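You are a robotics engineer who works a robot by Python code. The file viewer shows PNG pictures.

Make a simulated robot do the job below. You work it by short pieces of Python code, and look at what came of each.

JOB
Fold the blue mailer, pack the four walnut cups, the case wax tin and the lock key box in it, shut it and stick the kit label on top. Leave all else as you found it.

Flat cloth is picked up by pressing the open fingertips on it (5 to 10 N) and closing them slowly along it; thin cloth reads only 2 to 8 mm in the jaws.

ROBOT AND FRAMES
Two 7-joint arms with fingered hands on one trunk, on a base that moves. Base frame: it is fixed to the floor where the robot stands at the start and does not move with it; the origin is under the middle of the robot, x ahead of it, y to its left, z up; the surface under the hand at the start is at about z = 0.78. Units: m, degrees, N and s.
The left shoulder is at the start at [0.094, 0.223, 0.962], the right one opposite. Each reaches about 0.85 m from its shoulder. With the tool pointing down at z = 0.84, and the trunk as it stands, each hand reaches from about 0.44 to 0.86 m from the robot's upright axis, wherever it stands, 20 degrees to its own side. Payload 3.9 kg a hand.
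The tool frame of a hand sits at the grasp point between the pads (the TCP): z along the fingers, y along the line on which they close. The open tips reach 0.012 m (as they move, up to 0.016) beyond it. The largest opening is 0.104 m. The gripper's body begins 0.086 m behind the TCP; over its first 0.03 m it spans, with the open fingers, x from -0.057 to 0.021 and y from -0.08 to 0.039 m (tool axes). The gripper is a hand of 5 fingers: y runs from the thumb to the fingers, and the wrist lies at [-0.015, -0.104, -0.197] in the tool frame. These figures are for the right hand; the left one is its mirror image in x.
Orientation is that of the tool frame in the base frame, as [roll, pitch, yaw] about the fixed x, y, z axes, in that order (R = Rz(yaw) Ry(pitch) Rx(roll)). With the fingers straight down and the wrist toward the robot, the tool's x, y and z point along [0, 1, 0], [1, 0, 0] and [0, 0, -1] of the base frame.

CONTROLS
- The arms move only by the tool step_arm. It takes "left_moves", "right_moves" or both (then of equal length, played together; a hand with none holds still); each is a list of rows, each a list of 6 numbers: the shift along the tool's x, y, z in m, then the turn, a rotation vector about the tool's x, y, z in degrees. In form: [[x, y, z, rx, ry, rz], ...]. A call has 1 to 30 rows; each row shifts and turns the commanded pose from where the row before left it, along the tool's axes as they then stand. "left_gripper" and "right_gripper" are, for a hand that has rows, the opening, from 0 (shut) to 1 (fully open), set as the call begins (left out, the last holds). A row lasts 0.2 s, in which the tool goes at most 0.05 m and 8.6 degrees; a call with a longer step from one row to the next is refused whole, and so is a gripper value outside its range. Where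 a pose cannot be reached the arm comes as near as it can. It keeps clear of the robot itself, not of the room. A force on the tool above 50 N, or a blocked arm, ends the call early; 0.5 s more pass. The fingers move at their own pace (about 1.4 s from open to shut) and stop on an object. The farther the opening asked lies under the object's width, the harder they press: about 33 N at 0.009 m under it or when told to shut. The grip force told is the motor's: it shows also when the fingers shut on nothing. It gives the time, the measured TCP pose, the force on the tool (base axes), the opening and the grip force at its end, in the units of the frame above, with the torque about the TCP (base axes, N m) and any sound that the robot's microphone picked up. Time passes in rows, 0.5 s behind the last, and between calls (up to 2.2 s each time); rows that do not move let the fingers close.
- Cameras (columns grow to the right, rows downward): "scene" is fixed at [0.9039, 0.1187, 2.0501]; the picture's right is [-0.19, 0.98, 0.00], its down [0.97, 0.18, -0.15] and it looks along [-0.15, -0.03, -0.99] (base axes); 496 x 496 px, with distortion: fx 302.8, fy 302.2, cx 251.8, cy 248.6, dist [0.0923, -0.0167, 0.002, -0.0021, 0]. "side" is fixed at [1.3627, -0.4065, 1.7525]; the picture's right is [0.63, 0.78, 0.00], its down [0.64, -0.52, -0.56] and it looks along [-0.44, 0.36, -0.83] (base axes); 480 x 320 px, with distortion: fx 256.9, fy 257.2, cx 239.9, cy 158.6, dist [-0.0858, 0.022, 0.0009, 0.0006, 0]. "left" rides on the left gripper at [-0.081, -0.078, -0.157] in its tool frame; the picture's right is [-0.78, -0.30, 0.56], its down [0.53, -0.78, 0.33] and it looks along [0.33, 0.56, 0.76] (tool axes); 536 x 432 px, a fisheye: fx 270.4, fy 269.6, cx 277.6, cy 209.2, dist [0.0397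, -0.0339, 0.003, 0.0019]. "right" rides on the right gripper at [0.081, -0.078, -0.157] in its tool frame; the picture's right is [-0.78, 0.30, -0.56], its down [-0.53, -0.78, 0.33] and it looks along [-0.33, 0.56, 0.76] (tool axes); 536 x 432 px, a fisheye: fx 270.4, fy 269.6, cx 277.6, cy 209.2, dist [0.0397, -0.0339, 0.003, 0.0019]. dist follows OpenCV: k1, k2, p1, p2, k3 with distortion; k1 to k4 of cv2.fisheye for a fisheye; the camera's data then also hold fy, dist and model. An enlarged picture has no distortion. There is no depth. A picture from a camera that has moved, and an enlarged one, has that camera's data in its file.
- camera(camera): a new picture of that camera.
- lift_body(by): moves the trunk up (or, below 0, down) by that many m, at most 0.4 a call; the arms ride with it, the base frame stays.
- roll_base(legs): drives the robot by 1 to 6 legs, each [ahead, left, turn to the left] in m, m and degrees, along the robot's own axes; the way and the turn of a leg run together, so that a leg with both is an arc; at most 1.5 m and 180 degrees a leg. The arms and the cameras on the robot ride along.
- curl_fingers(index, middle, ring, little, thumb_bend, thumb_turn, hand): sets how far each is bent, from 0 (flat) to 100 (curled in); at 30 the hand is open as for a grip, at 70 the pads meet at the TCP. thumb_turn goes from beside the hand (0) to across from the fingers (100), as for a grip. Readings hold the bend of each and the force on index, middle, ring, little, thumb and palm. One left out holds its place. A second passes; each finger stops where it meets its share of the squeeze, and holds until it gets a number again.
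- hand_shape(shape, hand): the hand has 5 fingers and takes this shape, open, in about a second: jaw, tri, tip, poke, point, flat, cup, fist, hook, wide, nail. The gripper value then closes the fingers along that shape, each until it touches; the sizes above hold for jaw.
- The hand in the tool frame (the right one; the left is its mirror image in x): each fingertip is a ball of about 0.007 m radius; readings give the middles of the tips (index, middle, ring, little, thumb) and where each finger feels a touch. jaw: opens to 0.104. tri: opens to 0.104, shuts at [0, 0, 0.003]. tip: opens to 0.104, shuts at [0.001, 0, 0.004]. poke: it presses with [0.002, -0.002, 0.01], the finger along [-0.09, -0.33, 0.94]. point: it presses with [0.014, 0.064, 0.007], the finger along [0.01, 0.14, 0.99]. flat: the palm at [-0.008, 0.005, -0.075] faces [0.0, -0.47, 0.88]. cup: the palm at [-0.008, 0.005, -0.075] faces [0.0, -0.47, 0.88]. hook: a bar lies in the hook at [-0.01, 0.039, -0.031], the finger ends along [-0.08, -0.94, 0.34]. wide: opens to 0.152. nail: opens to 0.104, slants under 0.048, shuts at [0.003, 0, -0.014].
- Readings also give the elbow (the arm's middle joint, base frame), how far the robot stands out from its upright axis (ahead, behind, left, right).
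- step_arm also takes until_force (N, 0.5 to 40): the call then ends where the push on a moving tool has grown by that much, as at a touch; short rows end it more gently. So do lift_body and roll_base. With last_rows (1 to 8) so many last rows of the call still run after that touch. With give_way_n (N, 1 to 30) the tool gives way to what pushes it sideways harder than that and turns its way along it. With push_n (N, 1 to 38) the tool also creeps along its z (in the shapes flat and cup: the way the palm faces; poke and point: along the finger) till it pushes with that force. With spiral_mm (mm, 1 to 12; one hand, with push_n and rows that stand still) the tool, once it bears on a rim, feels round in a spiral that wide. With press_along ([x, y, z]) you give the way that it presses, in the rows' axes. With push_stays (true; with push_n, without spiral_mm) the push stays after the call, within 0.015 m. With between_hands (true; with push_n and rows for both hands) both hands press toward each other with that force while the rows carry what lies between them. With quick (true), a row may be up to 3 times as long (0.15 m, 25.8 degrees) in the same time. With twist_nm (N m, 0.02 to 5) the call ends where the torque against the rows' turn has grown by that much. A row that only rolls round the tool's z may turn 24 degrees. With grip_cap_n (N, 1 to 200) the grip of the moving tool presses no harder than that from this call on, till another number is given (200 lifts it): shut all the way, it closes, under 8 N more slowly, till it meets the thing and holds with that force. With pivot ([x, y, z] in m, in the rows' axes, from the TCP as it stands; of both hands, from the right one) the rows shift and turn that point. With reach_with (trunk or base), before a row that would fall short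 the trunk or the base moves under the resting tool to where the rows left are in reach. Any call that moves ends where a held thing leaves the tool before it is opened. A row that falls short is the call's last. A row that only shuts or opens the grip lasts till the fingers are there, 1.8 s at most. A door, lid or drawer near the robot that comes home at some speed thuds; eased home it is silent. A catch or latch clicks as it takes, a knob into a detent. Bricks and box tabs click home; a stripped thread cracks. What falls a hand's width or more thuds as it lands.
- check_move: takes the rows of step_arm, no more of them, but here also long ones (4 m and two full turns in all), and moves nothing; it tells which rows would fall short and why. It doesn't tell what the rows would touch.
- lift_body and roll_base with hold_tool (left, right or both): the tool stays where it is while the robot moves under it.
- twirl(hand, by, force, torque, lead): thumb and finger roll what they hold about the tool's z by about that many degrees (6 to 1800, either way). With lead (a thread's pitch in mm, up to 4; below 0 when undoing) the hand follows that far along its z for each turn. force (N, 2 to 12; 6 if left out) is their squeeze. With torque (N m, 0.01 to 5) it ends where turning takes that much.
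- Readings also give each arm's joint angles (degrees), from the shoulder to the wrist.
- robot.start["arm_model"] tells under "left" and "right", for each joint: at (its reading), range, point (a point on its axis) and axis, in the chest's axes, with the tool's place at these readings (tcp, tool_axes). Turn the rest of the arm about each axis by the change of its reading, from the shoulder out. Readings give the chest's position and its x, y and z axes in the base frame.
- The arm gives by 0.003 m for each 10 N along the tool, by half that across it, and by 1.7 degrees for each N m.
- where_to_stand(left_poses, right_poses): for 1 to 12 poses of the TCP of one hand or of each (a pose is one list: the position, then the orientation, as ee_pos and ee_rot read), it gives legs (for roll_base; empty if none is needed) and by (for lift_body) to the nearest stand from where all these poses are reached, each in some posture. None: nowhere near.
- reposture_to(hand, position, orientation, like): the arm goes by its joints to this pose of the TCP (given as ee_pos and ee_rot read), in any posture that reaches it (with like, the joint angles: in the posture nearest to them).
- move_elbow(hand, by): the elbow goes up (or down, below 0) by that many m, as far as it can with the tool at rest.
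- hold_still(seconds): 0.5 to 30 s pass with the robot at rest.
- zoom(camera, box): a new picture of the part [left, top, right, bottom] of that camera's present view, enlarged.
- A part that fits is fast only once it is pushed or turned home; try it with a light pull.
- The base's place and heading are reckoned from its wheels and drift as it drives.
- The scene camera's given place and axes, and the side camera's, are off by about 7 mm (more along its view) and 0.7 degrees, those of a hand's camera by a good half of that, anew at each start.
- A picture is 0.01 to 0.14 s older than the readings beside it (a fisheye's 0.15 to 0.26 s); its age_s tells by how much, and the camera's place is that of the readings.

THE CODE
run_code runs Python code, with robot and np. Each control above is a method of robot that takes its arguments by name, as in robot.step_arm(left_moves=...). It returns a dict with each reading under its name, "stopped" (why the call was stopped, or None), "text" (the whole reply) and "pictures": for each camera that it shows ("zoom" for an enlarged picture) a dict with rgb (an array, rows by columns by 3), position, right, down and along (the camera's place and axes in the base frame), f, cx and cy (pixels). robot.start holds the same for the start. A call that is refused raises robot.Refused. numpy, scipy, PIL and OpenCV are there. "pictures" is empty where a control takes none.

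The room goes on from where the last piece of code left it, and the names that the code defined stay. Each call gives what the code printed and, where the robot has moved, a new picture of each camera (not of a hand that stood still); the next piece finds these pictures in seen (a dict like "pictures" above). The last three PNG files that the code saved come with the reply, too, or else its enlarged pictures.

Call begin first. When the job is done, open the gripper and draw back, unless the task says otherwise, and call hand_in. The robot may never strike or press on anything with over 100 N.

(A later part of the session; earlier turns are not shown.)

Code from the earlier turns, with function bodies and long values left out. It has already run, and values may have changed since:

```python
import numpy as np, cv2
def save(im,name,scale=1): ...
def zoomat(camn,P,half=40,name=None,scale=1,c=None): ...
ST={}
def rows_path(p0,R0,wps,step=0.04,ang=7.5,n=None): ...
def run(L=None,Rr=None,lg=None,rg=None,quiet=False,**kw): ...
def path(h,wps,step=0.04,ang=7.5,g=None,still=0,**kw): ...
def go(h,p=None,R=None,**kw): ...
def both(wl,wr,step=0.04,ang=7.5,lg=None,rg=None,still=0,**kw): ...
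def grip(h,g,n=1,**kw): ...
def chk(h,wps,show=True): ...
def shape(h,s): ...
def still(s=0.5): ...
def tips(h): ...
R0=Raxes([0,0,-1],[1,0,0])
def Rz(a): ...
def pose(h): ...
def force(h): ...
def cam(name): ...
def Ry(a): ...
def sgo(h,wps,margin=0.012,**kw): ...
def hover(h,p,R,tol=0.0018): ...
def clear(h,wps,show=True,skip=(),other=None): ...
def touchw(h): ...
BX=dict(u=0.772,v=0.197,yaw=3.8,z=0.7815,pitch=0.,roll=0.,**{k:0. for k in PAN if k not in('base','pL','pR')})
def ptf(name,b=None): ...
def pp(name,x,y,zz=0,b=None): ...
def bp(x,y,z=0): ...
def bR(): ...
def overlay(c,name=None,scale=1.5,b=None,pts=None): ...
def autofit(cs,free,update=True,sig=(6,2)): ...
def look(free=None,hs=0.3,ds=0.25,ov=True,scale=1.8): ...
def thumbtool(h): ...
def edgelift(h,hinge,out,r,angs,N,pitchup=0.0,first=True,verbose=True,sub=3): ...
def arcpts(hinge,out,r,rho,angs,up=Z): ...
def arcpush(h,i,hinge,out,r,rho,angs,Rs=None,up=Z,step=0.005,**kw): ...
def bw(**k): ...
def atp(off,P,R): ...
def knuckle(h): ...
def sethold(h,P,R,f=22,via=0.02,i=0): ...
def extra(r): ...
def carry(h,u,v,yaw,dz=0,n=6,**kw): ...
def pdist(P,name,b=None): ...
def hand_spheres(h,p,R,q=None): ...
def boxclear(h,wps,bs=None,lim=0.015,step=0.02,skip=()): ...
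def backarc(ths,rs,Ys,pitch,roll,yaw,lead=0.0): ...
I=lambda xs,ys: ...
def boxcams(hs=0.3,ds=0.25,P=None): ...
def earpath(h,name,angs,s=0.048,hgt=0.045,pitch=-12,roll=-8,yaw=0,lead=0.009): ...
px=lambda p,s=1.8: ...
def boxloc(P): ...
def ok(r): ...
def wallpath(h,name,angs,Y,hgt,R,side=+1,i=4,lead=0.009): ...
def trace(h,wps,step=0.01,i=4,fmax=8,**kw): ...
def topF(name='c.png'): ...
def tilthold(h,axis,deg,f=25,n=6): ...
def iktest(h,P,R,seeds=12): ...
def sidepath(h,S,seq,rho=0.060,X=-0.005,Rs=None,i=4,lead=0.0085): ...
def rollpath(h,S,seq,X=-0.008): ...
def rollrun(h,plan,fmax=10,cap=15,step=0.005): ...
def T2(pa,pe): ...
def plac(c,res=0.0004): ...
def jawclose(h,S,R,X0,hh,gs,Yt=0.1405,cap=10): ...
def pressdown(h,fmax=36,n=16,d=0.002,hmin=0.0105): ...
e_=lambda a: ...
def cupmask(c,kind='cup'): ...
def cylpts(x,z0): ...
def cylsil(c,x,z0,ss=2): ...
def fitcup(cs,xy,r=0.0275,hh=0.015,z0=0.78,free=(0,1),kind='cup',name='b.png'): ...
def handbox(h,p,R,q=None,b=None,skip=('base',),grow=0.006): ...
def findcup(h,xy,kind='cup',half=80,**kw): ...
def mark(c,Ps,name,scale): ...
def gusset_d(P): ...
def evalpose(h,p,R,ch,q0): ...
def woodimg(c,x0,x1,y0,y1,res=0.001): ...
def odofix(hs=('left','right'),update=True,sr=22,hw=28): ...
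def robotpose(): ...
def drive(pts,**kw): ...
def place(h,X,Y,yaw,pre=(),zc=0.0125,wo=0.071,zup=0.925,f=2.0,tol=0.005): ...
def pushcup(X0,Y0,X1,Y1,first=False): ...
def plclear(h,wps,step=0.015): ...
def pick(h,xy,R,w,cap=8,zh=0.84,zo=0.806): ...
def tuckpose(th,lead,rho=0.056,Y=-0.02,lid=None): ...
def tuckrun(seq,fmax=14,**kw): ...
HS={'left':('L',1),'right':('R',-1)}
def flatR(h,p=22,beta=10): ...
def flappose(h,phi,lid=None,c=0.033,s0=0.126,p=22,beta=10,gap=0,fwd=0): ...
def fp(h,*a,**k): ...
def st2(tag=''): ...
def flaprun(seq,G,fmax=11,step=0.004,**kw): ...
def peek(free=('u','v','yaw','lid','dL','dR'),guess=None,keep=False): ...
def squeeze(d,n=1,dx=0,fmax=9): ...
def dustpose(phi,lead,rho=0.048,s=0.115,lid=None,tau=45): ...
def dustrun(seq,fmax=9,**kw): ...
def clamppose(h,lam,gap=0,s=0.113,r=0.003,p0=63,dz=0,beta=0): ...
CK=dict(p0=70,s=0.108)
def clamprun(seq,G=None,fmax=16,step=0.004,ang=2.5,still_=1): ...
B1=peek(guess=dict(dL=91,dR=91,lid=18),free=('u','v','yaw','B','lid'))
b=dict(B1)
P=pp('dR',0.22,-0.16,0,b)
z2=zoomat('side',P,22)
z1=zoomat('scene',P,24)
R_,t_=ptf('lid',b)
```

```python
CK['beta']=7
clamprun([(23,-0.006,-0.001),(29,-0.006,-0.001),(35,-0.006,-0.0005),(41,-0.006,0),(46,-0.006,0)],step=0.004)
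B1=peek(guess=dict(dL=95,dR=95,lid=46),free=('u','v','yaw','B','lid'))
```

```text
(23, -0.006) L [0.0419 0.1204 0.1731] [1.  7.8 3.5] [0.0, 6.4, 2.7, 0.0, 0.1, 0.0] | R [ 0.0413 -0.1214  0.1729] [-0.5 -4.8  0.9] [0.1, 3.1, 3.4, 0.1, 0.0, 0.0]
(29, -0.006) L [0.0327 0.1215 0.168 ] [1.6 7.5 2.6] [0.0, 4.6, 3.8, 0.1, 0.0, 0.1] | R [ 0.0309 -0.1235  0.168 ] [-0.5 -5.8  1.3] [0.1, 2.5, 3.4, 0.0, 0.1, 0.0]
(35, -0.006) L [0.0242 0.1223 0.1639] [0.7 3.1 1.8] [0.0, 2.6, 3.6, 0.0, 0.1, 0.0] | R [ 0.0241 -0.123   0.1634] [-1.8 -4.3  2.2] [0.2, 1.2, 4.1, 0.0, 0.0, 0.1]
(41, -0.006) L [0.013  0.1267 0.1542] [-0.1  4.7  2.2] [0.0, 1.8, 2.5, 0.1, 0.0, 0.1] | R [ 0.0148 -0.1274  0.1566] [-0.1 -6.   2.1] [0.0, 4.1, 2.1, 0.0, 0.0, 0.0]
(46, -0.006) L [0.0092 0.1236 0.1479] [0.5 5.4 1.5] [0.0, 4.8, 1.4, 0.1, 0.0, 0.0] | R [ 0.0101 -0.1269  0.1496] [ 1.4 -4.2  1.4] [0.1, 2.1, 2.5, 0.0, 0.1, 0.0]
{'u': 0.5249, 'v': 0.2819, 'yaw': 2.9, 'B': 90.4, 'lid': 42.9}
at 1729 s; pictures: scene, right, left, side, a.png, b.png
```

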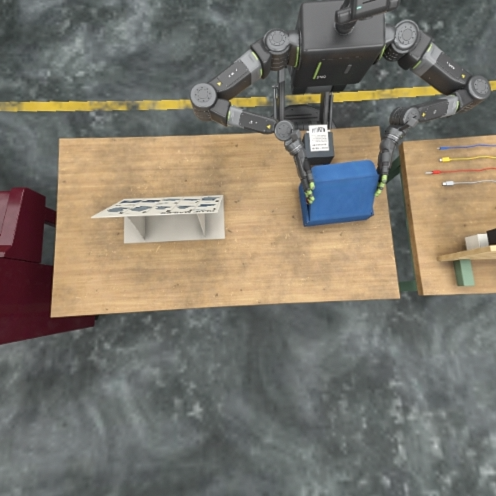

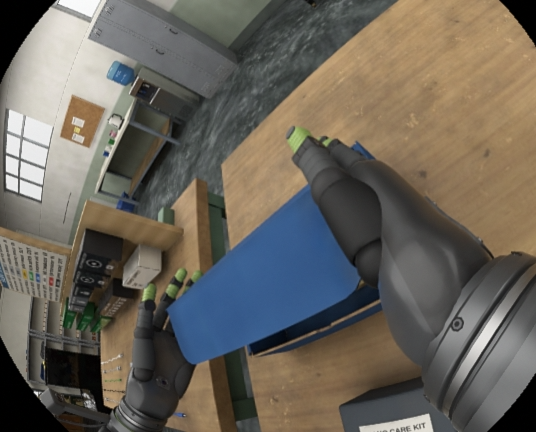

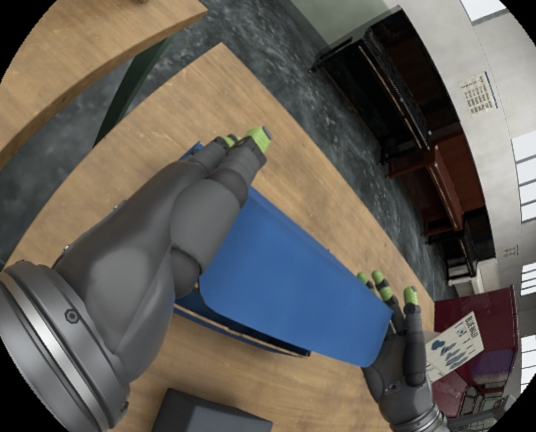

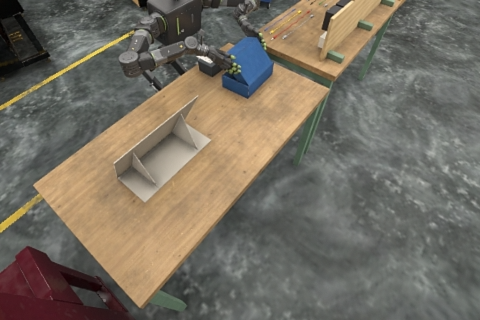

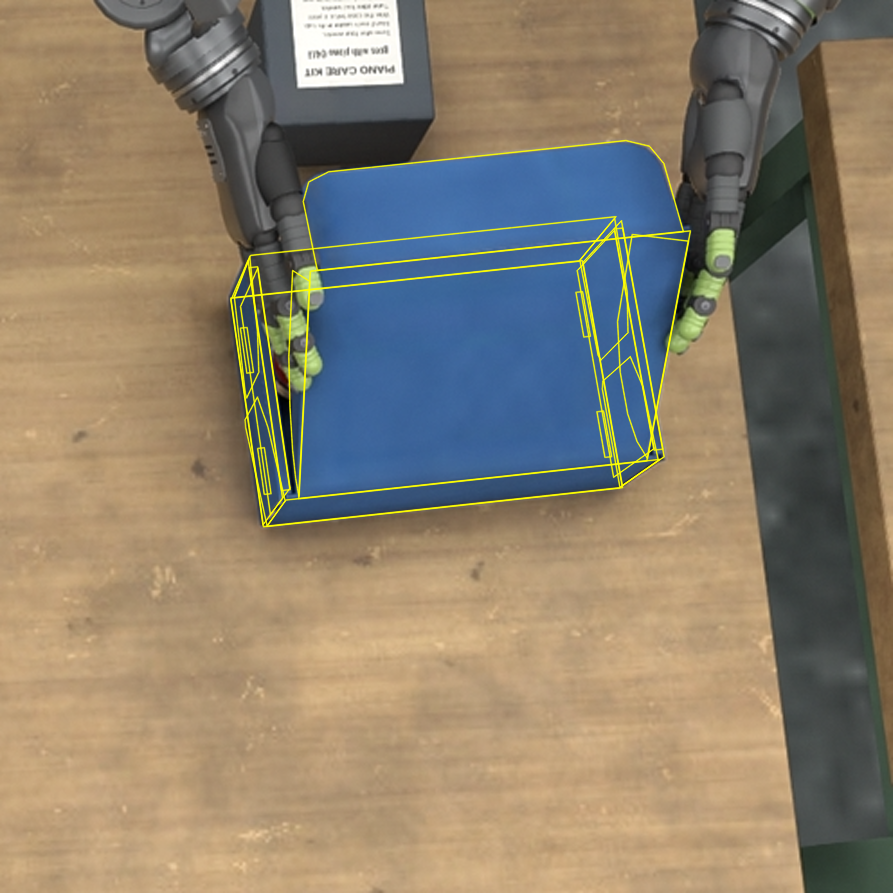

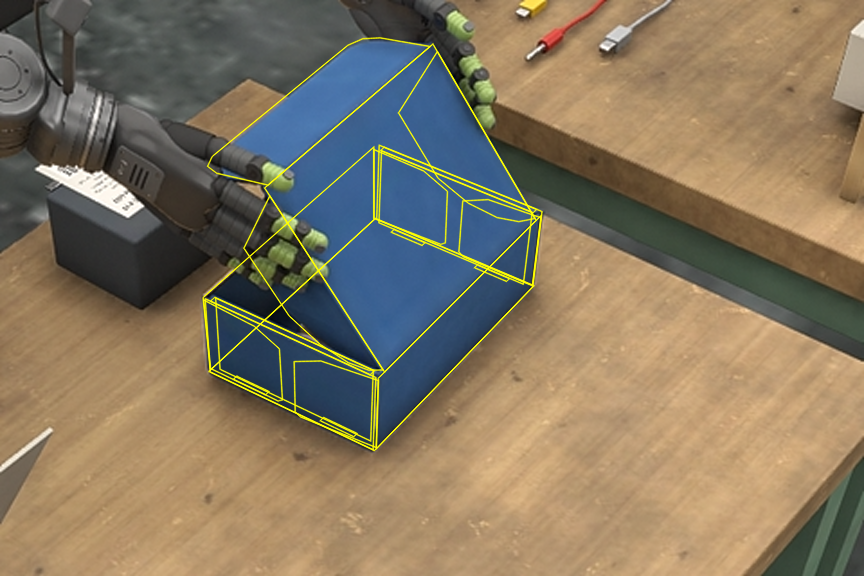

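```python
def both_by(d,n=1,dy=0,fmax=14,step=0.003):
    for k in range(n):
        rows={}
        for h in('left','right'):
            p,R=pose(h); rows[h]=rows_path(p,R,[(p+bR()@(np.array(d)/n+[0,HS[h][1]*dy/n,0]),R)],step)+[[0]*6]
        r=run(rows['left'],rows['right'],quiet=True); st2()
        if r['stopped'] or max(np.linalg.norm(force(h)) for h in rows)>fmax: print('HALT'); return False
    return True
BX.update(B1)
both_by([-0.009,0,-0.018],3,dy=-0.0005); print(boxloc(tips('left'))[3],boxloc(tips('right'))[3])
B1=peek(guess=dict(lid=55),free=('u','v','yaw','B','lid')); still(5)
both_by([0.012,0,0.022],2)
both_by([0,0,0],2,dy=0.012); both_by([0,0,0],1,dy=0.03,step=0.01)
B2=peek(guess=dict(lid=30,dL=88,dR=88),free=('u','v','yaw','B','lid','tuck'),keep=True)
```

```text
L [0.0267 0.1234 0.1442] [-0.3  5.   2.8] [0.1, 2.9, 2.8, 0.0, 0.0, 0.0] | R [ 0.0234 -0.1265  0.1455] [-1.1 -6.5  2.1] [0.0, 3.5, 3.0, 0.1, 0.0, 0.0]
 L [0.0216 0.1217 0.1383] [-0.4  4.5  0.4] [0.0, 3.1, 2.8, 0.1, 0.1, 0.0] | R [ 0.0205 -0.125   0.1406] [-1.6 -5.4  2.8] [0.0, 4.4, 3.8, 0.1, 0.0, 0.1]
 L [0.0208 0.1208 0.1296] [-0.6  5.   1.8] [0.1, 3.5, 3.5, 0.1, 0.1, 0.0] | R [ 0.0179 -0.1226  0.1335] [ 0.8 -6.   1.1] [0.0, 5.1, 4.1, 0.0, 0.0, 0.0]
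[-0.0289  0.1286  0.1044] [-0.0312 -0.1308  0.106 ]
{'u': 0.525, 'v': 0.2828, 'yaw': 2.5, 'B': 89.7, 'lid': 55.8}
 L [0.0233 0.1203 0.1401] [ 0.8  5.3 -1.2] [0.0, 2.4, 3.0, 0.0, 0.1, 0.0] | R [ 0.0202 -0.126   0.1422] [ 0.8 -4.2  1.3] [0.0, 0.3, 4.2, 0.0, 0.0, 0.0]
 L [0.0313 0.1212 0.1515] [0.2 4.1 0.7] [0.0, 0.0, 4.5, 0.1, 0.0, 0.0] | R [ 0.0285 -0.1258  0.1525] [-0.8 -4.2 -0.3] [0.0, 0.1, 5.1, 0.0, 0.0, 0.1]
 L [0.0329 0.1248 0.1529] [0.5 2.7 0.2] [0.0, 0.0, 3.1, 0.0, 0.0, 0.0] | R [ 0.0274 -0.1289  0.1516] [ 0.5 -2.7 -0.6] [0.0, 0.0, 3.1, 0.1, 0.1, 0.0]
 L [0.0323 0.13   0.1514] [-0.5  0.5  0.5] [0.1, 0.0, 0.4, 0.1, 0.0, 0.0] | R [ 0.0268 -0.1336  0.1535] [-0.6  0.3  0. ] [0.1, 0.0, 0.5, 0.1, 0.0, 0.1]
 L [0.0304 0.1594 0.1521] [0.1 0.5 0.7] [0.0, 0.0, 0.0, 0.1, 0.0, 0.0] | R [ 0.0269 -0.1629  0.1536] [-0.2 -0.1 -1. ] [0.0, 0.1, 0.1, 0.0, 0.0, 0.0]
{'u': 0.5204, 'v': 0.283, 'yaw': 2.5, 'B': 91.0, 'lid': 41.5, 'tuck': 56.5}
at 1746 s; pictures: scene, right, left, side, a.png, b.png
```

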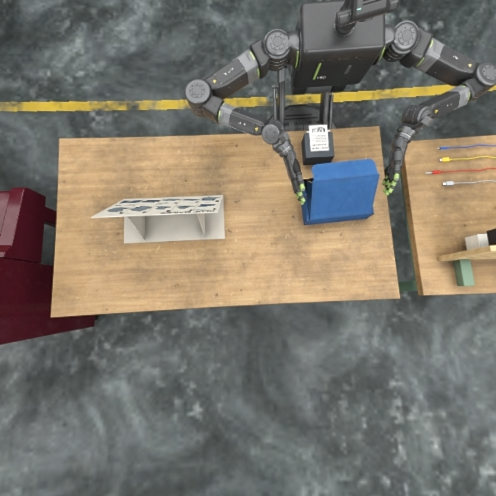

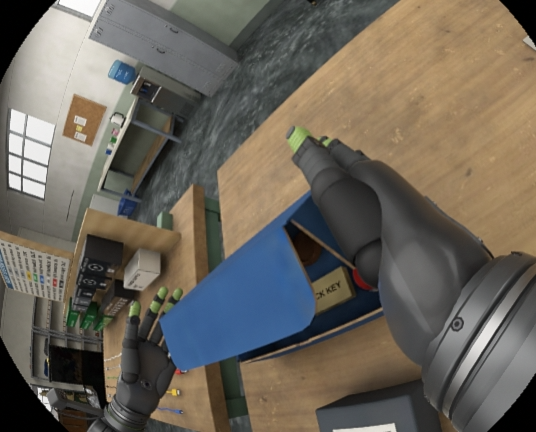

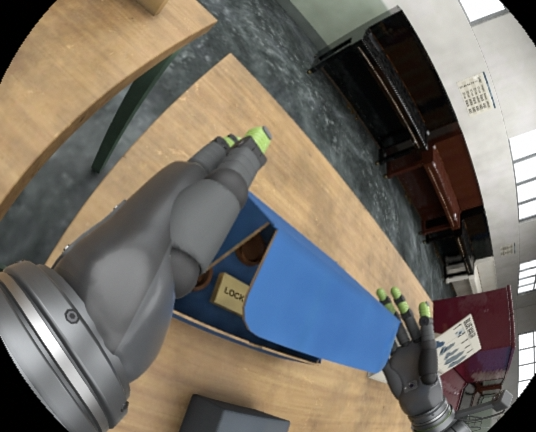

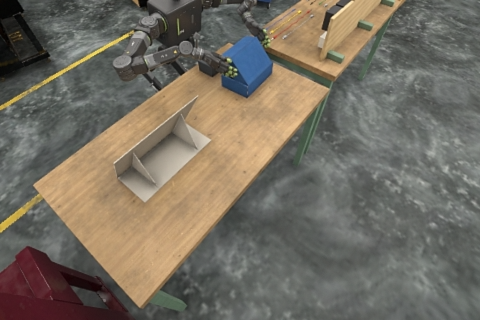

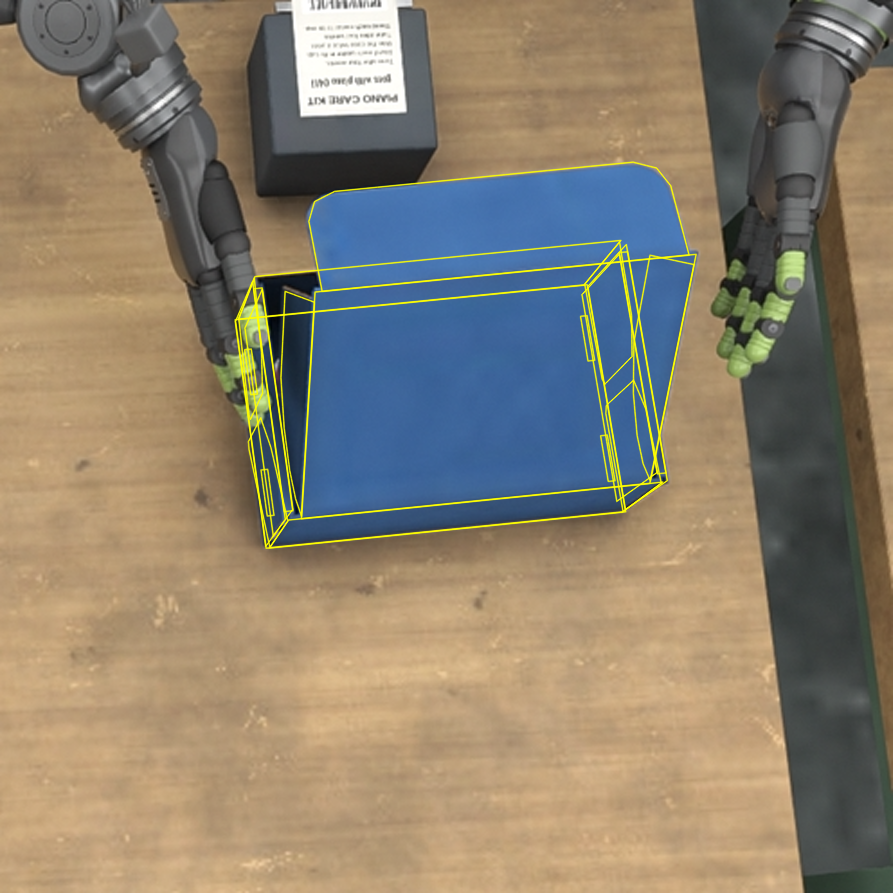

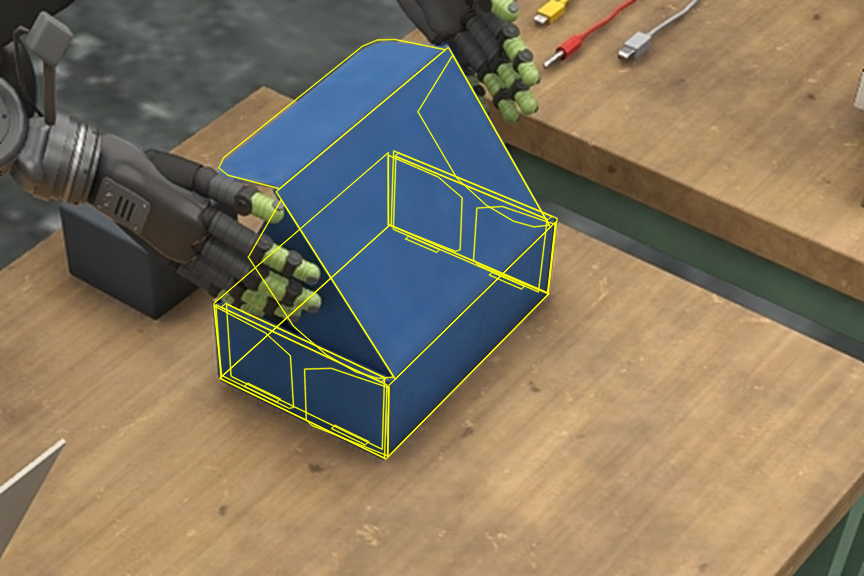

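```python
pl,Rl=pose('left'); pr,Rr_=pose('right')
ok(both([(pl+[0.0,0.03,0.05],Rl),(bp(-0.02,0.27,0.24),bR()@Rz(-70)@Ry(-5)@R0)],[(pr+[0.0,-0.03,0.05],Rr_),(bp(-0.10,-0.24,0.24),bR()@Rz(15)@Ry(-10)@R0)],step=0.03,still=1))
shape('left','jaw'); shape('right','jaw'); grip('left',0.8,n=2,quiet=True); grip('right',0.7,n=3,quiet=True); still(0.5)
cs=look(['u','v','yaw','B','lid','tuck']); print(ST['left_fingertips'],ST['right_fingertips'])
RBS=bR()@Rz(2)@Ry(-12)@Rz(-90)@R0
WB=[(bp(0.115,0.12,0.20),RBS),(bp(0.118,0.03,0.13),RBS),(bp(0.118,0.03,0.058),RBS),(bp(0.104,0.03,0.058),RBS)]
clear('left',WB); boxclear('left',WB,lim=0.012); chk('left',WB)
src='''
from scipy.optimize import brentq
def tuckin(psi,th,rho=0.05,hov=0.008,Y=0.03,g=0.7,off=0.0,pmin=0):
    b=bw(lid=180-psi-BX['B'],tuck=th); Pt=pp('tuck',0.334+rho,Y,-0.0085-off,b); d=0.014+0.104*g
    Rl,tl=ptf('lid',b)
    def f(pt): return -((Pt+bR()@Ry(-pt)@[d,0,0]-tl)@Rl[:,2])-0.0085-hov
    pt=pmin if f(pmin)>0 else brentq(f,pmin,60)
    R=bR()@Ry(-pt)@R0
    return (Pt-R@np.array([0,-d/2,0.0025]),R),b,pt
'''
open('lib10.py','a').write(src); exec(src)
psi0=180-BX['B']-BX['lid']; print(psi0)
seq=[(psi0,BX['tuck']),(42,63),(37,70),(34,80),(32,90),(30,98),(28,103),(25,103),(22,103)]
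TW=[tuckin(*s) for s in seq]; print([round(t[2]) for t in TW]); print(boxloc([t[0][0] for t in TW]))
p0,R0_=TW[0][0]; pre=[(p0+[0,-0.1,0.06],R0_),(p0+[0,0,0.03],R0_)]
clear('right',pre+[t[0] for t in TW],other=WB[-1]); boxclear('right',pre+[t[0] for t in TW],bs=[BX]*2+[t[1] for t in TW],lim=0.012); chk('right',pre+[t[0] for t in TW])
```

```text
L p=[0.4875 0.5526 1.0211] z=[ 0.03 -0.08 -1.  ] y=[ 0.39 -0.92  0.09] F=[ 0.6 -0.5 -0.4] w=0.0961 g=0.1 ff=[0.0, 0.0, 0.0, 0.0, 0.0, 0.1] q=[100  56 -58  83 112 -88 -35]
R p=[0.4321 0.0386 1.0203] z=[ 0.17  0.06 -0.98] y=[0.94 0.29 0.18] F=[1.2 0.5 0.5] w=0.0001 g=0.0 ff=[0.0, 0.0, 0.0, 0.0, 0.1, 0.0] q=[116  69 -76 123  81 -74  40]
{'u': 0.5204, 'v': 0.283, 'yaw': 2.7, 'B': 91.3, 'lid': 41.3, 'tuck': 57.0}
[[-0.0062, 0.0486, 0.0035], [0.0109, 0.0487, 0.0043], [0.0282, 0.0496, 0.0004], [0.0433, 0.0488, -0.0152], [-0.0003, -0.0488, 0.0029]] [[0.0058, 0.0439, 0.0043], [-0.0112, 0.0442, 0.0039], [-0.027, 0.0438, 0.0001], [-0.0423, 0.0453, -0.0136], [-0.0003, -0.0438, 0.0031]]
left clear {} ik err 0.000 0.0 [ 90.  17. -69.  53.  95. -68. -58.]
left box {'lid:cam': (-0.01, 3), 'tuck:cam': (-0.006, 3), 'dL:cam': (-0.001, 3), 'B:tip': (0.004, 3), 'B:thumb': (0.002, 3), 'B:f0': (-0.001, 3), 'lid:thumb': (0.002, 3), 'lid:f0': (0.0, 3)}
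every row is in reach
left fingertips at the last pose, as now bent (base frame): [[0.549, 0.396, 0.835], [0.565, 0.401, 0.839], [0.58, 0.405, 0.847], [0.591, 0.409, 0.864], [0.526, 0.491, 0.838]]
47.38312262693886
[0, 0, 7, 14, 18, 21, 23, 26, 29]
[[-0.0362  0.03    0.2036]
 [-0.0464  0.03    0.1822]
 [-0.0533  0.03    0.1661]
 [-0.054   0.03    0.1537]
 [-0.0511  0.03    0.144 ]
 [-0.0479  0.03    0.1355]
 [-0.0459  0.03    0.1287]
 [-0.0485  0.03    0.1217]
 [-0.0507  0.03    0.1146]]
right clear {'arm': (0.041, 'tip-cam')} ik err 0.000 0.0 [ 111.   12. -105.  118.   30.  -92.  109.]
right box {'tuck:tip': (-0.001, 4), 'lid:tip': (0.006, 4), 'F:tip': (0.006, 10)}
every row is in reach
right fingertips at the last pose, as now bent (base frame): [[0.425, 0.423, 0.912], [0.429, 0.406, 0.912], [0.432, 0.39, 0.916], [0.431, 0.373, 0.928], [0.352, 0.396, 0.871]]
at 1756 s; pictures: scene, right, left, side, a.png, b.png
```

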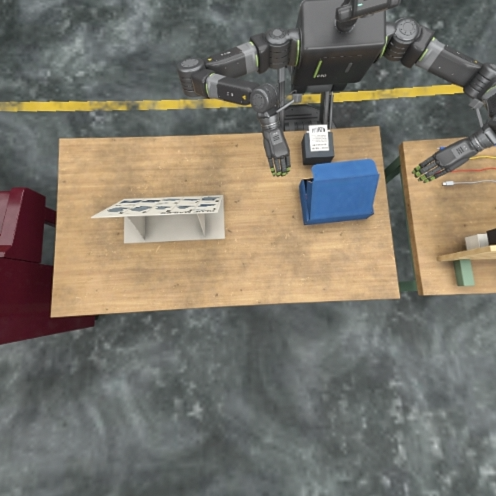

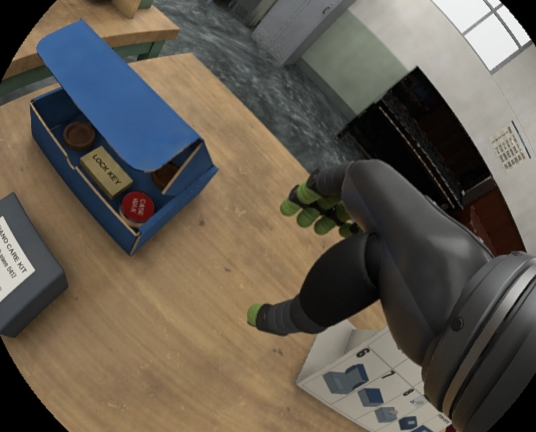

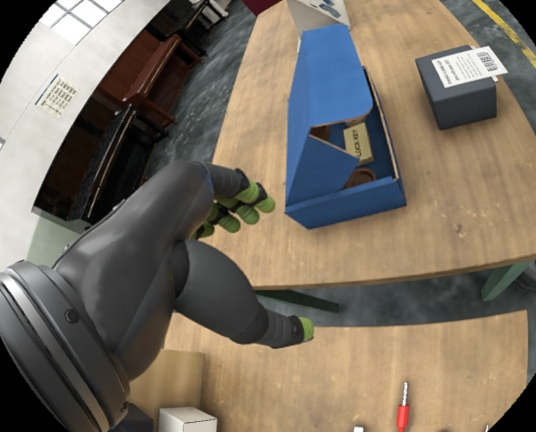

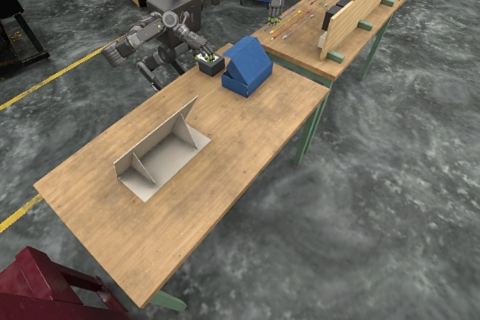

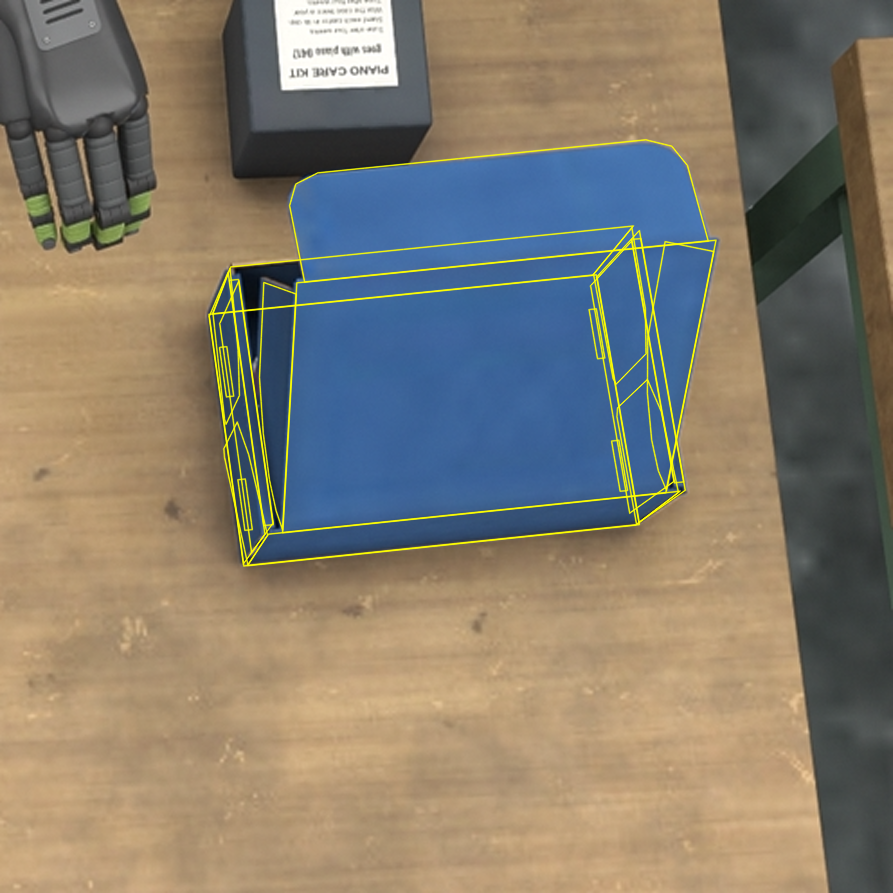

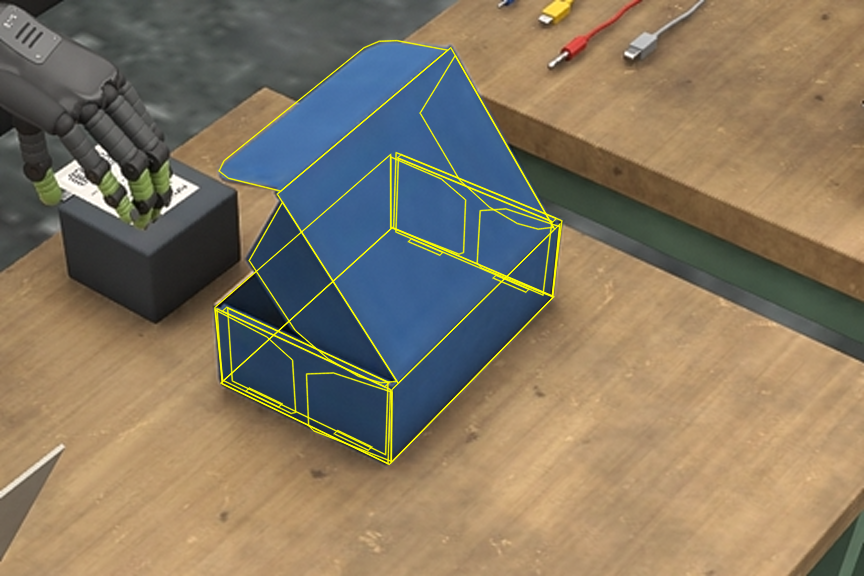

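```python
for lean,Y in((4,0.055),(0,0.055),(2,0.06)):
    RBS=bR()@Rz(2)@Ry(-lean)@Rz(-90)@R0
    WB=[(bp(0.118,0.17,0.20),RBS),(bp(0.118,Y,0.13),RBS),(bp(0.118,Y,0.055),RBS),(bp(0.103,Y,0.055),RBS)]
    clear('left',WB); boxclear('left',WB,lim=0.02); chk('left',WB)
```

```text
left clear {} ik err 0.000 0.0 [ 92.  14. -68.  42. 100. -76. -63.]
left box {'B:tip': (0.003, 3), 'B:f0': (0.0, 3), 'lid:tip': (0.019, 3), 'lid:f0': (0.002, 3), 'B:thumb': (0.003, 3), 'lid:thumb': (0.004, 3), 'B:f1': (0.018, 3), 'lid:cam': (0.014, 3), 'lid:f1': (0.018, 3), 'tuck:cam': (0.018, 3), 'eBL:thumb': (0.011, 3), 'sL:thumb': (0.013, 3), 'iL:thumb': (0.013, 3), 'dL:cam': (0.014, 3), 'dL:thumb': (0.007, 3)}
every row is in reach
left fingertips at the last pose, as now bent (base frame): [[0.541, 0.419, 0.833], [0.557, 0.424, 0.834], [0.573, 0.429, 0.84], [0.586, 0.433, 0.856], [0.518, 0.515, 0.834]]
left clear {} ik err 0.007 1.0 [ 93.  10. -67.  32. 102. -80. -67.]
left box {'B:tip': (0.002, 3), 'lid:tip': (0.018, 3), 'B:thumb': (0.004, 3), 'B:f0': (0.002, 3), 'lid:thumb': (0.005, 3), 'lid:f0': (0.003, 3), 'B:f1': (0.019, 3), 'lid:f1': (0.019, 3), 'eBL:thumb': (0.012, 3), 'sL:thumb': (0.014, 3), 'iL:thumb': (0.014, 3), 'dL:thumb': (0.008, 3)}
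left hand would fall short: row 1, 2 (row 1: the arm is stretched; short by 0.011 m and 1.0 degrees; another posture of the arm reaches the last pose; with reach_with the robot looks for a place from which the rows are in reach)
left fingertips at the last pose, as now bent (base frame): [[0.541, 0.419, 0.833], [0.557, 0.424, 0.834], [0.573, 0.429, 0.838], [0.588, 0.434, 0.853], [0.518, 0.515, 0.834]]
left clear {} ik err 0.003 0.4 [ 92.  13. -67.  38. 101. -78. -65.]
left box {'B:tip': (0.003, 3), 'B:f0': (0.001, 3), 'lid:tip': (0.018, 3), 'lid:f0': (0.002, 3), 'B:thumb': (0.003, 3), 'lid:thumb': (0.004, 3), 'B:f1': (0.018, 3), 'lid:f1': (0.019, 3), 'eBL:tip': (0.017, 3), 'eBL:thumb': (0.008, 3), 'sL:tip': (0.019, 3), 'sL:thumb': (0.009, 3), 'iL:tip': (0.019, 3), 'iL:thumb': (0.011, 3), 'dL:thumb': (0.006, 3)}
left hand would fall short: row 1 (row 1: the arm is stretched; short by 0.004 m and 0.0 degrees; another posture of the arm reaches the last pose; with reach_with the robot looks for a place from which the rows are in reach)
left fingertips at the last pose, as now bent (base frame): [[0.54, 0.424, 0.833], [0.556, 0.429, 0.834], [0.572, 0.434, 0.839], [0.586, 0.438, 0.854], [0.517, 0.52, 0.834]]
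at 1756 s; pictures: scene, side
```

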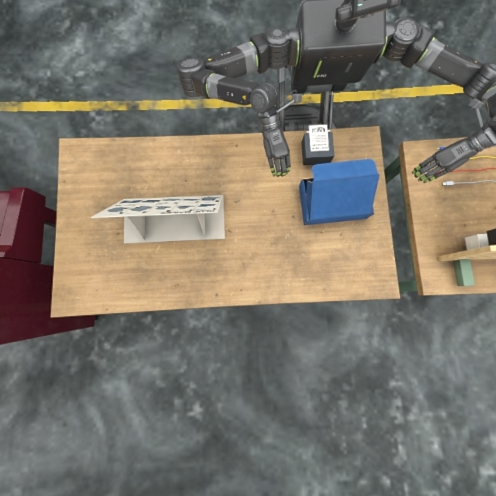

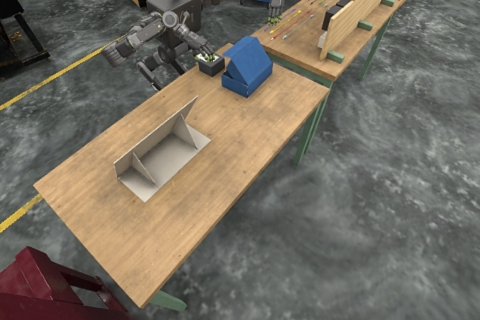

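```python
RBS=bR()@Rz(2)@Ry(-4)@Rz(-90)@R0; Y=0.055
WB=[(bp(0.08,0.23,0.22),RBS),(bp(0.116,0.15,0.17),RBS),(bp(0.116,Y,0.125),RBS),(bp(0.116,Y,0.055),RBS),(bp(0.103,Y,0.055),RBS)]
bc=boxclear('left',WB[:4],lim=0.02); assert min([v[0] for v in bc.values()]+[1])>0.006
sgo('left',WB[:3],step=0.025,still=2); hover('left',*WB[2],tol=0.003)
ok(path('left',WB[3:4],step=0.012,still=2,quiet=True)); path('left',WB[4:],step=0.003,still=2); print(boxloc(tips('left')))
h='right'; TK=dict(Y=0.045)
(p0,R0_),_,_=tuckin(psi0,BX['tuck'],**TK); pre=[(p0+[0,-0.12,0.06],R0_),(p0+[0,0,0.03],R0_),(p0+[0,0,0.008],R0_)]
boxclear(h,pre,lim=0.012); sgo(h,pre,step=0.025,still=2); go(h,*pre[-1],still=3)
cs=look(['u','v','yaw','B','lid','tuck']); overlay(cam('left'),'c.png',1.5)
```

```text
left box {'B:tip': (0.016, 3), 'lid:tip': (0.017, 3), 'B:thumb': (0.016, 3), 'B:f0': (0.013, 3), 'lid:thumb': (0.016, 3), 'lid:f0': (0.014, 3), 'dL:thumb': (0.019, 3)}
left clear {} ik err 0.000 0.0 [100.   9. -66.  30. 101. -83. -66.]
L p=[0.6324 0.3426 0.9069] z=[ 0.07  0.01 -1.  ] y=[ 0.07 -1.   -0.  ] F=[ 0.4 -0.6  0.3] w=0.0821 g=0.0 ff=[0.1, 0.1, 0.0, 0.0, 0.1, 0.0] q=[ 99  10 -64  32 100 -83 -65]
L p=[0.6197 0.3431 0.837 ] z=[ 0.08  0.01 -1.  ] y=[ 0.08 -1.   -0.  ] F=[0.2 0.5 1.4] w=0.0817 g=0.0 ff=[0.8, 0.0, 0.0, 0.1, 0.0, 0.0] q=[ 91  16 -65  47  97 -77 -60]
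[[0.098  0.0067 0.0515]
 [0.1151 0.0072 0.052 ]
 [0.1321 0.0069 0.0572]
 [0.1459 0.0082 0.0739]
 [0.1001 0.1042 0.0527]]
right box {'tuck:tip': (0.007, 2)}
right clear {'arm': (0.049, 'tip-cam')} ik err 0.000 0.0 [121.  10. -86.  91.  74. -89.  78.]
R p=[0.4812 0.3268 0.9915] z=[ 0.   -0.01 -1.  ] y=[1.   0.05 0.  ] F=[ 0.1  0.6 -1. ] w=0.0733 g=0.0 ff=[0.0, 0.0, 0.0, 0.0, 0.0, 0.0] q=[120  10 -85  92  72 -90  78]
R p=[0.4837 0.3276 0.9922] z=[-0.  0. -1.] y=[1.   0.05 0.  ] F=[-0.6 -0.2 -0.1] w=0.0733 g=0.0 ff=[0.0, 0.0, 0.0, 0.1, 0.0, 0.0] q=[119  10 -85  92  72 -90  78]
{'u': 0.5198, 'v': 0.2828, 'yaw': 2.6, 'B': 91.8, 'lid': 40.9, 'tuck': 57.9}
at 1769 s; pictures: scene, right, left, side, a.png, b.png, c.png
```

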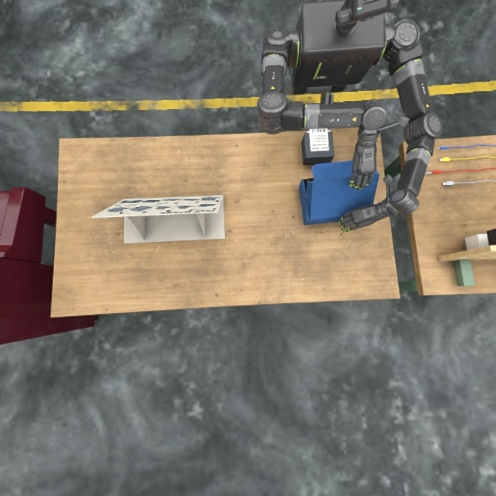

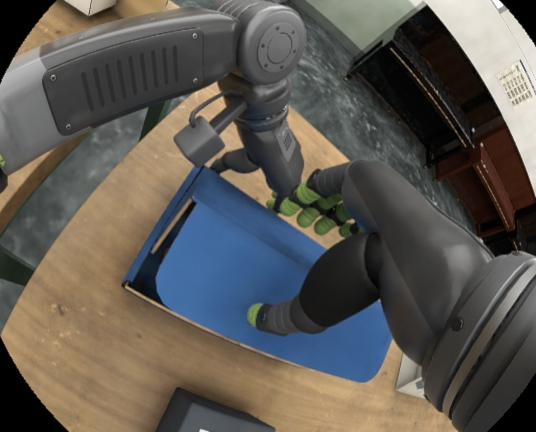

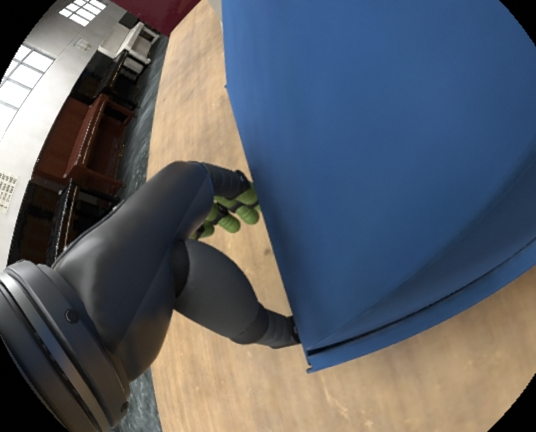

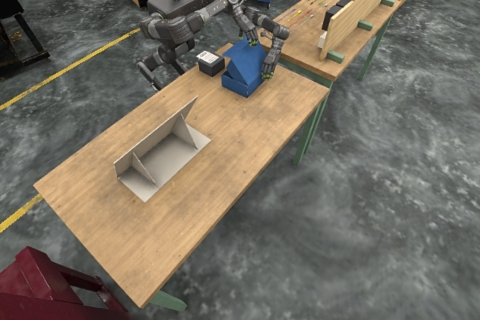

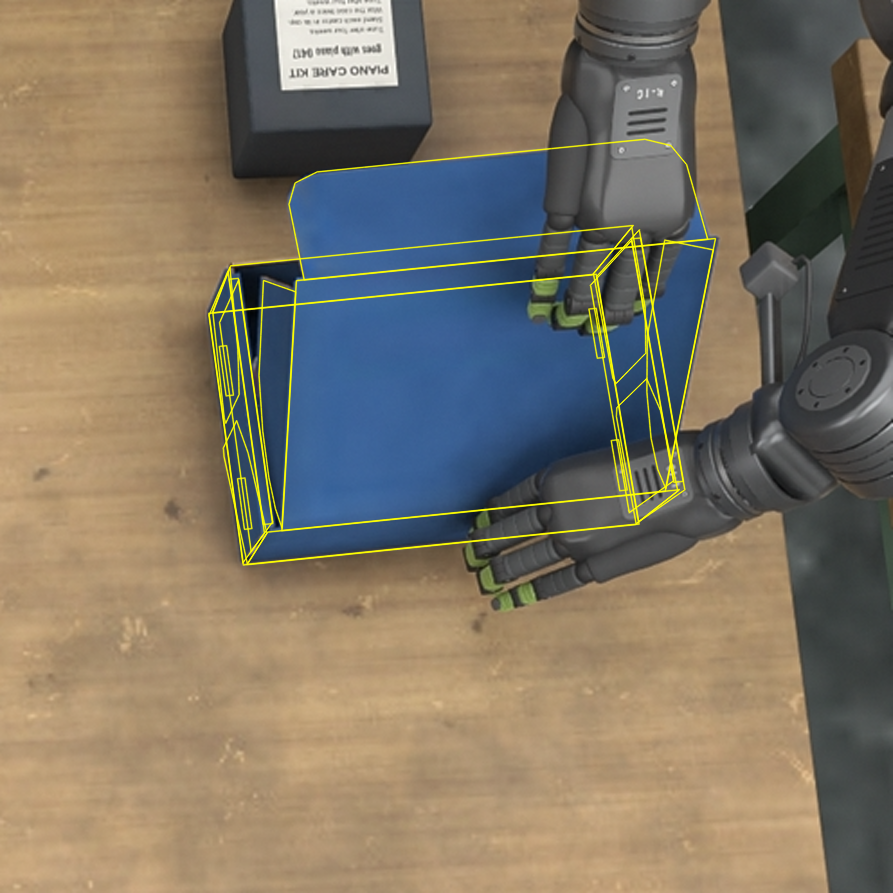

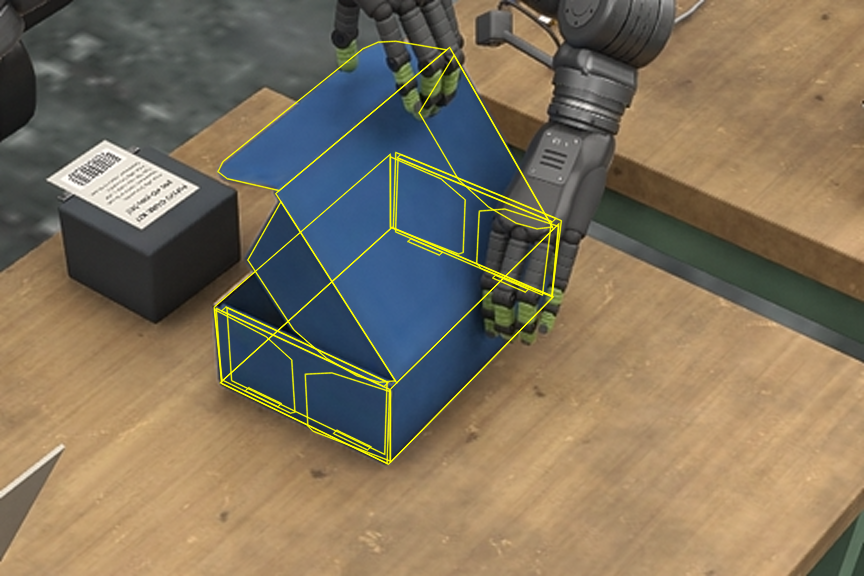

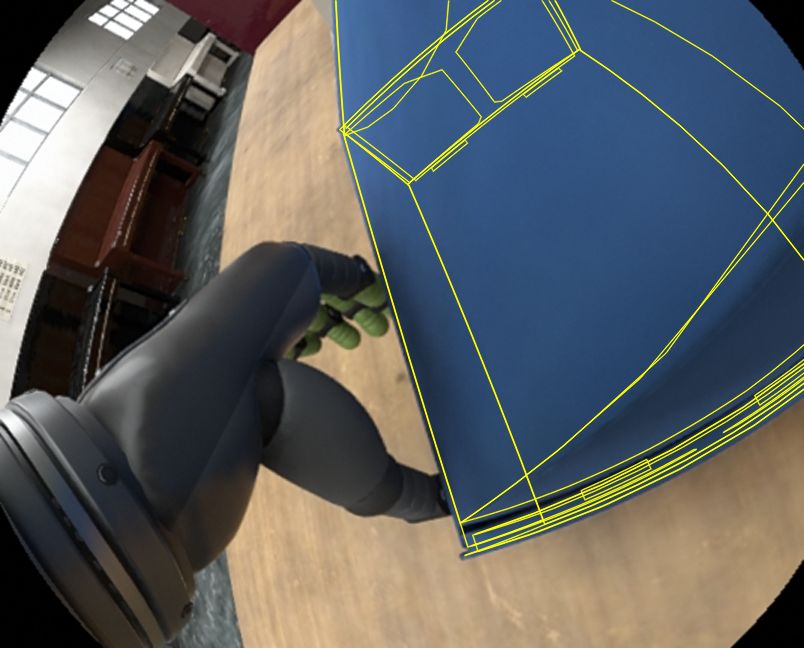

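```python
def tuckinrun(seq,fmax=13,**kw):
    for s in seq:
        wp,b,pt=tuckin(*s,**kw); r=path('right',[wp],step=0.004,ang=3,still=1,quiet=True); F=force('right')@bR()
        print(s,'pt %.0f'%pt,'th',boxloc(tips('right')[4]),'F',F.round(1),ST['right_finger forces'],'L',(force('left')@bR()).round(1),ST['left_finger forces'])
        if r['stopped'] or np.linalg.norm(F)>fmax: print('HALT'); return False
    return True
def peek2(guess,free=('u','v','yaw','B','lid','tuck')):
    b0=dict(BX); BX.update(guess); still(0.5); cs=boxcams(0.28,0.18); cr=cam('right'); autofit(cs,list(free),sig=(8,4,2))
    overlay(cs[1],'b.png',1.8); save(cs[1],'a.png',1.8); overlay(cr,'c.png',1.5); out=dict(BX); BX.update(b0)
    print('psi %.1f'%(180-out['B']-out['lid']),'tip',(pp('tuck',0.405,0,0,out)-[out['u'],out['v'],out['z']])@Rz(out['yaw']))
    return out
tuckinrun([(47,58),(42,63),(37,70),(34,80)],**TK)
B1=peek2(dict(lid=180-34-BX['B'],tuck=80))
```

```text
(47, 58) pt 0 th [-0.0833  0.0453  0.1983] F [ 0.7  0.5 -1. ] [0.1, 0.0, 0.0, 0.0, 0.1, 0.0] L [0.6 0.  0.7] [0.5, 0.0, 0.0, 0.1, 0.0, 0.1]
(42, 63) pt 0 th [-0.0916  0.0456  0.1798] F [-0.3 -0.2  1.2] [0.0, 0.0, 0.0, 0.0, 0.8, 0.1] L [0.9 0.5 0.4] [0.4, 0.0, 0.0, 0.0, 0.0, 0.0]
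(37, 70) pt 7 th [-0.0996  0.0432  0.1588] F [-1.   0.9  1.2] [0.0, 0.0, 0.0, 0.0, 1.5, 0.0] L [ 0.4  0.3 -0.2] [0.4, 0.0, 0.0, 0.1, 0.1, 0.1]
(34, 80) pt 14 th [-0.0973  0.0433  0.1408] F [-1.5 -0.2  1.2] [0.0, 0.0, 0.0, 0.0, 1.8, 0.1] L [ 1.2 -0.8 -0.1] [1.0, 0.0, 0.0, 0.1, 0.0, 0.0]
{'u': 0.5201, 'v': 0.2832, 'yaw': 2.2, 'B': 92.4, 'lid': 53.3, 'tuck': 77.7}
psi 34.3 tip [-0.1072  0.      0.1228]
at 1775 s; pictures: scene, right, side, b.png, a.png, c.png
```

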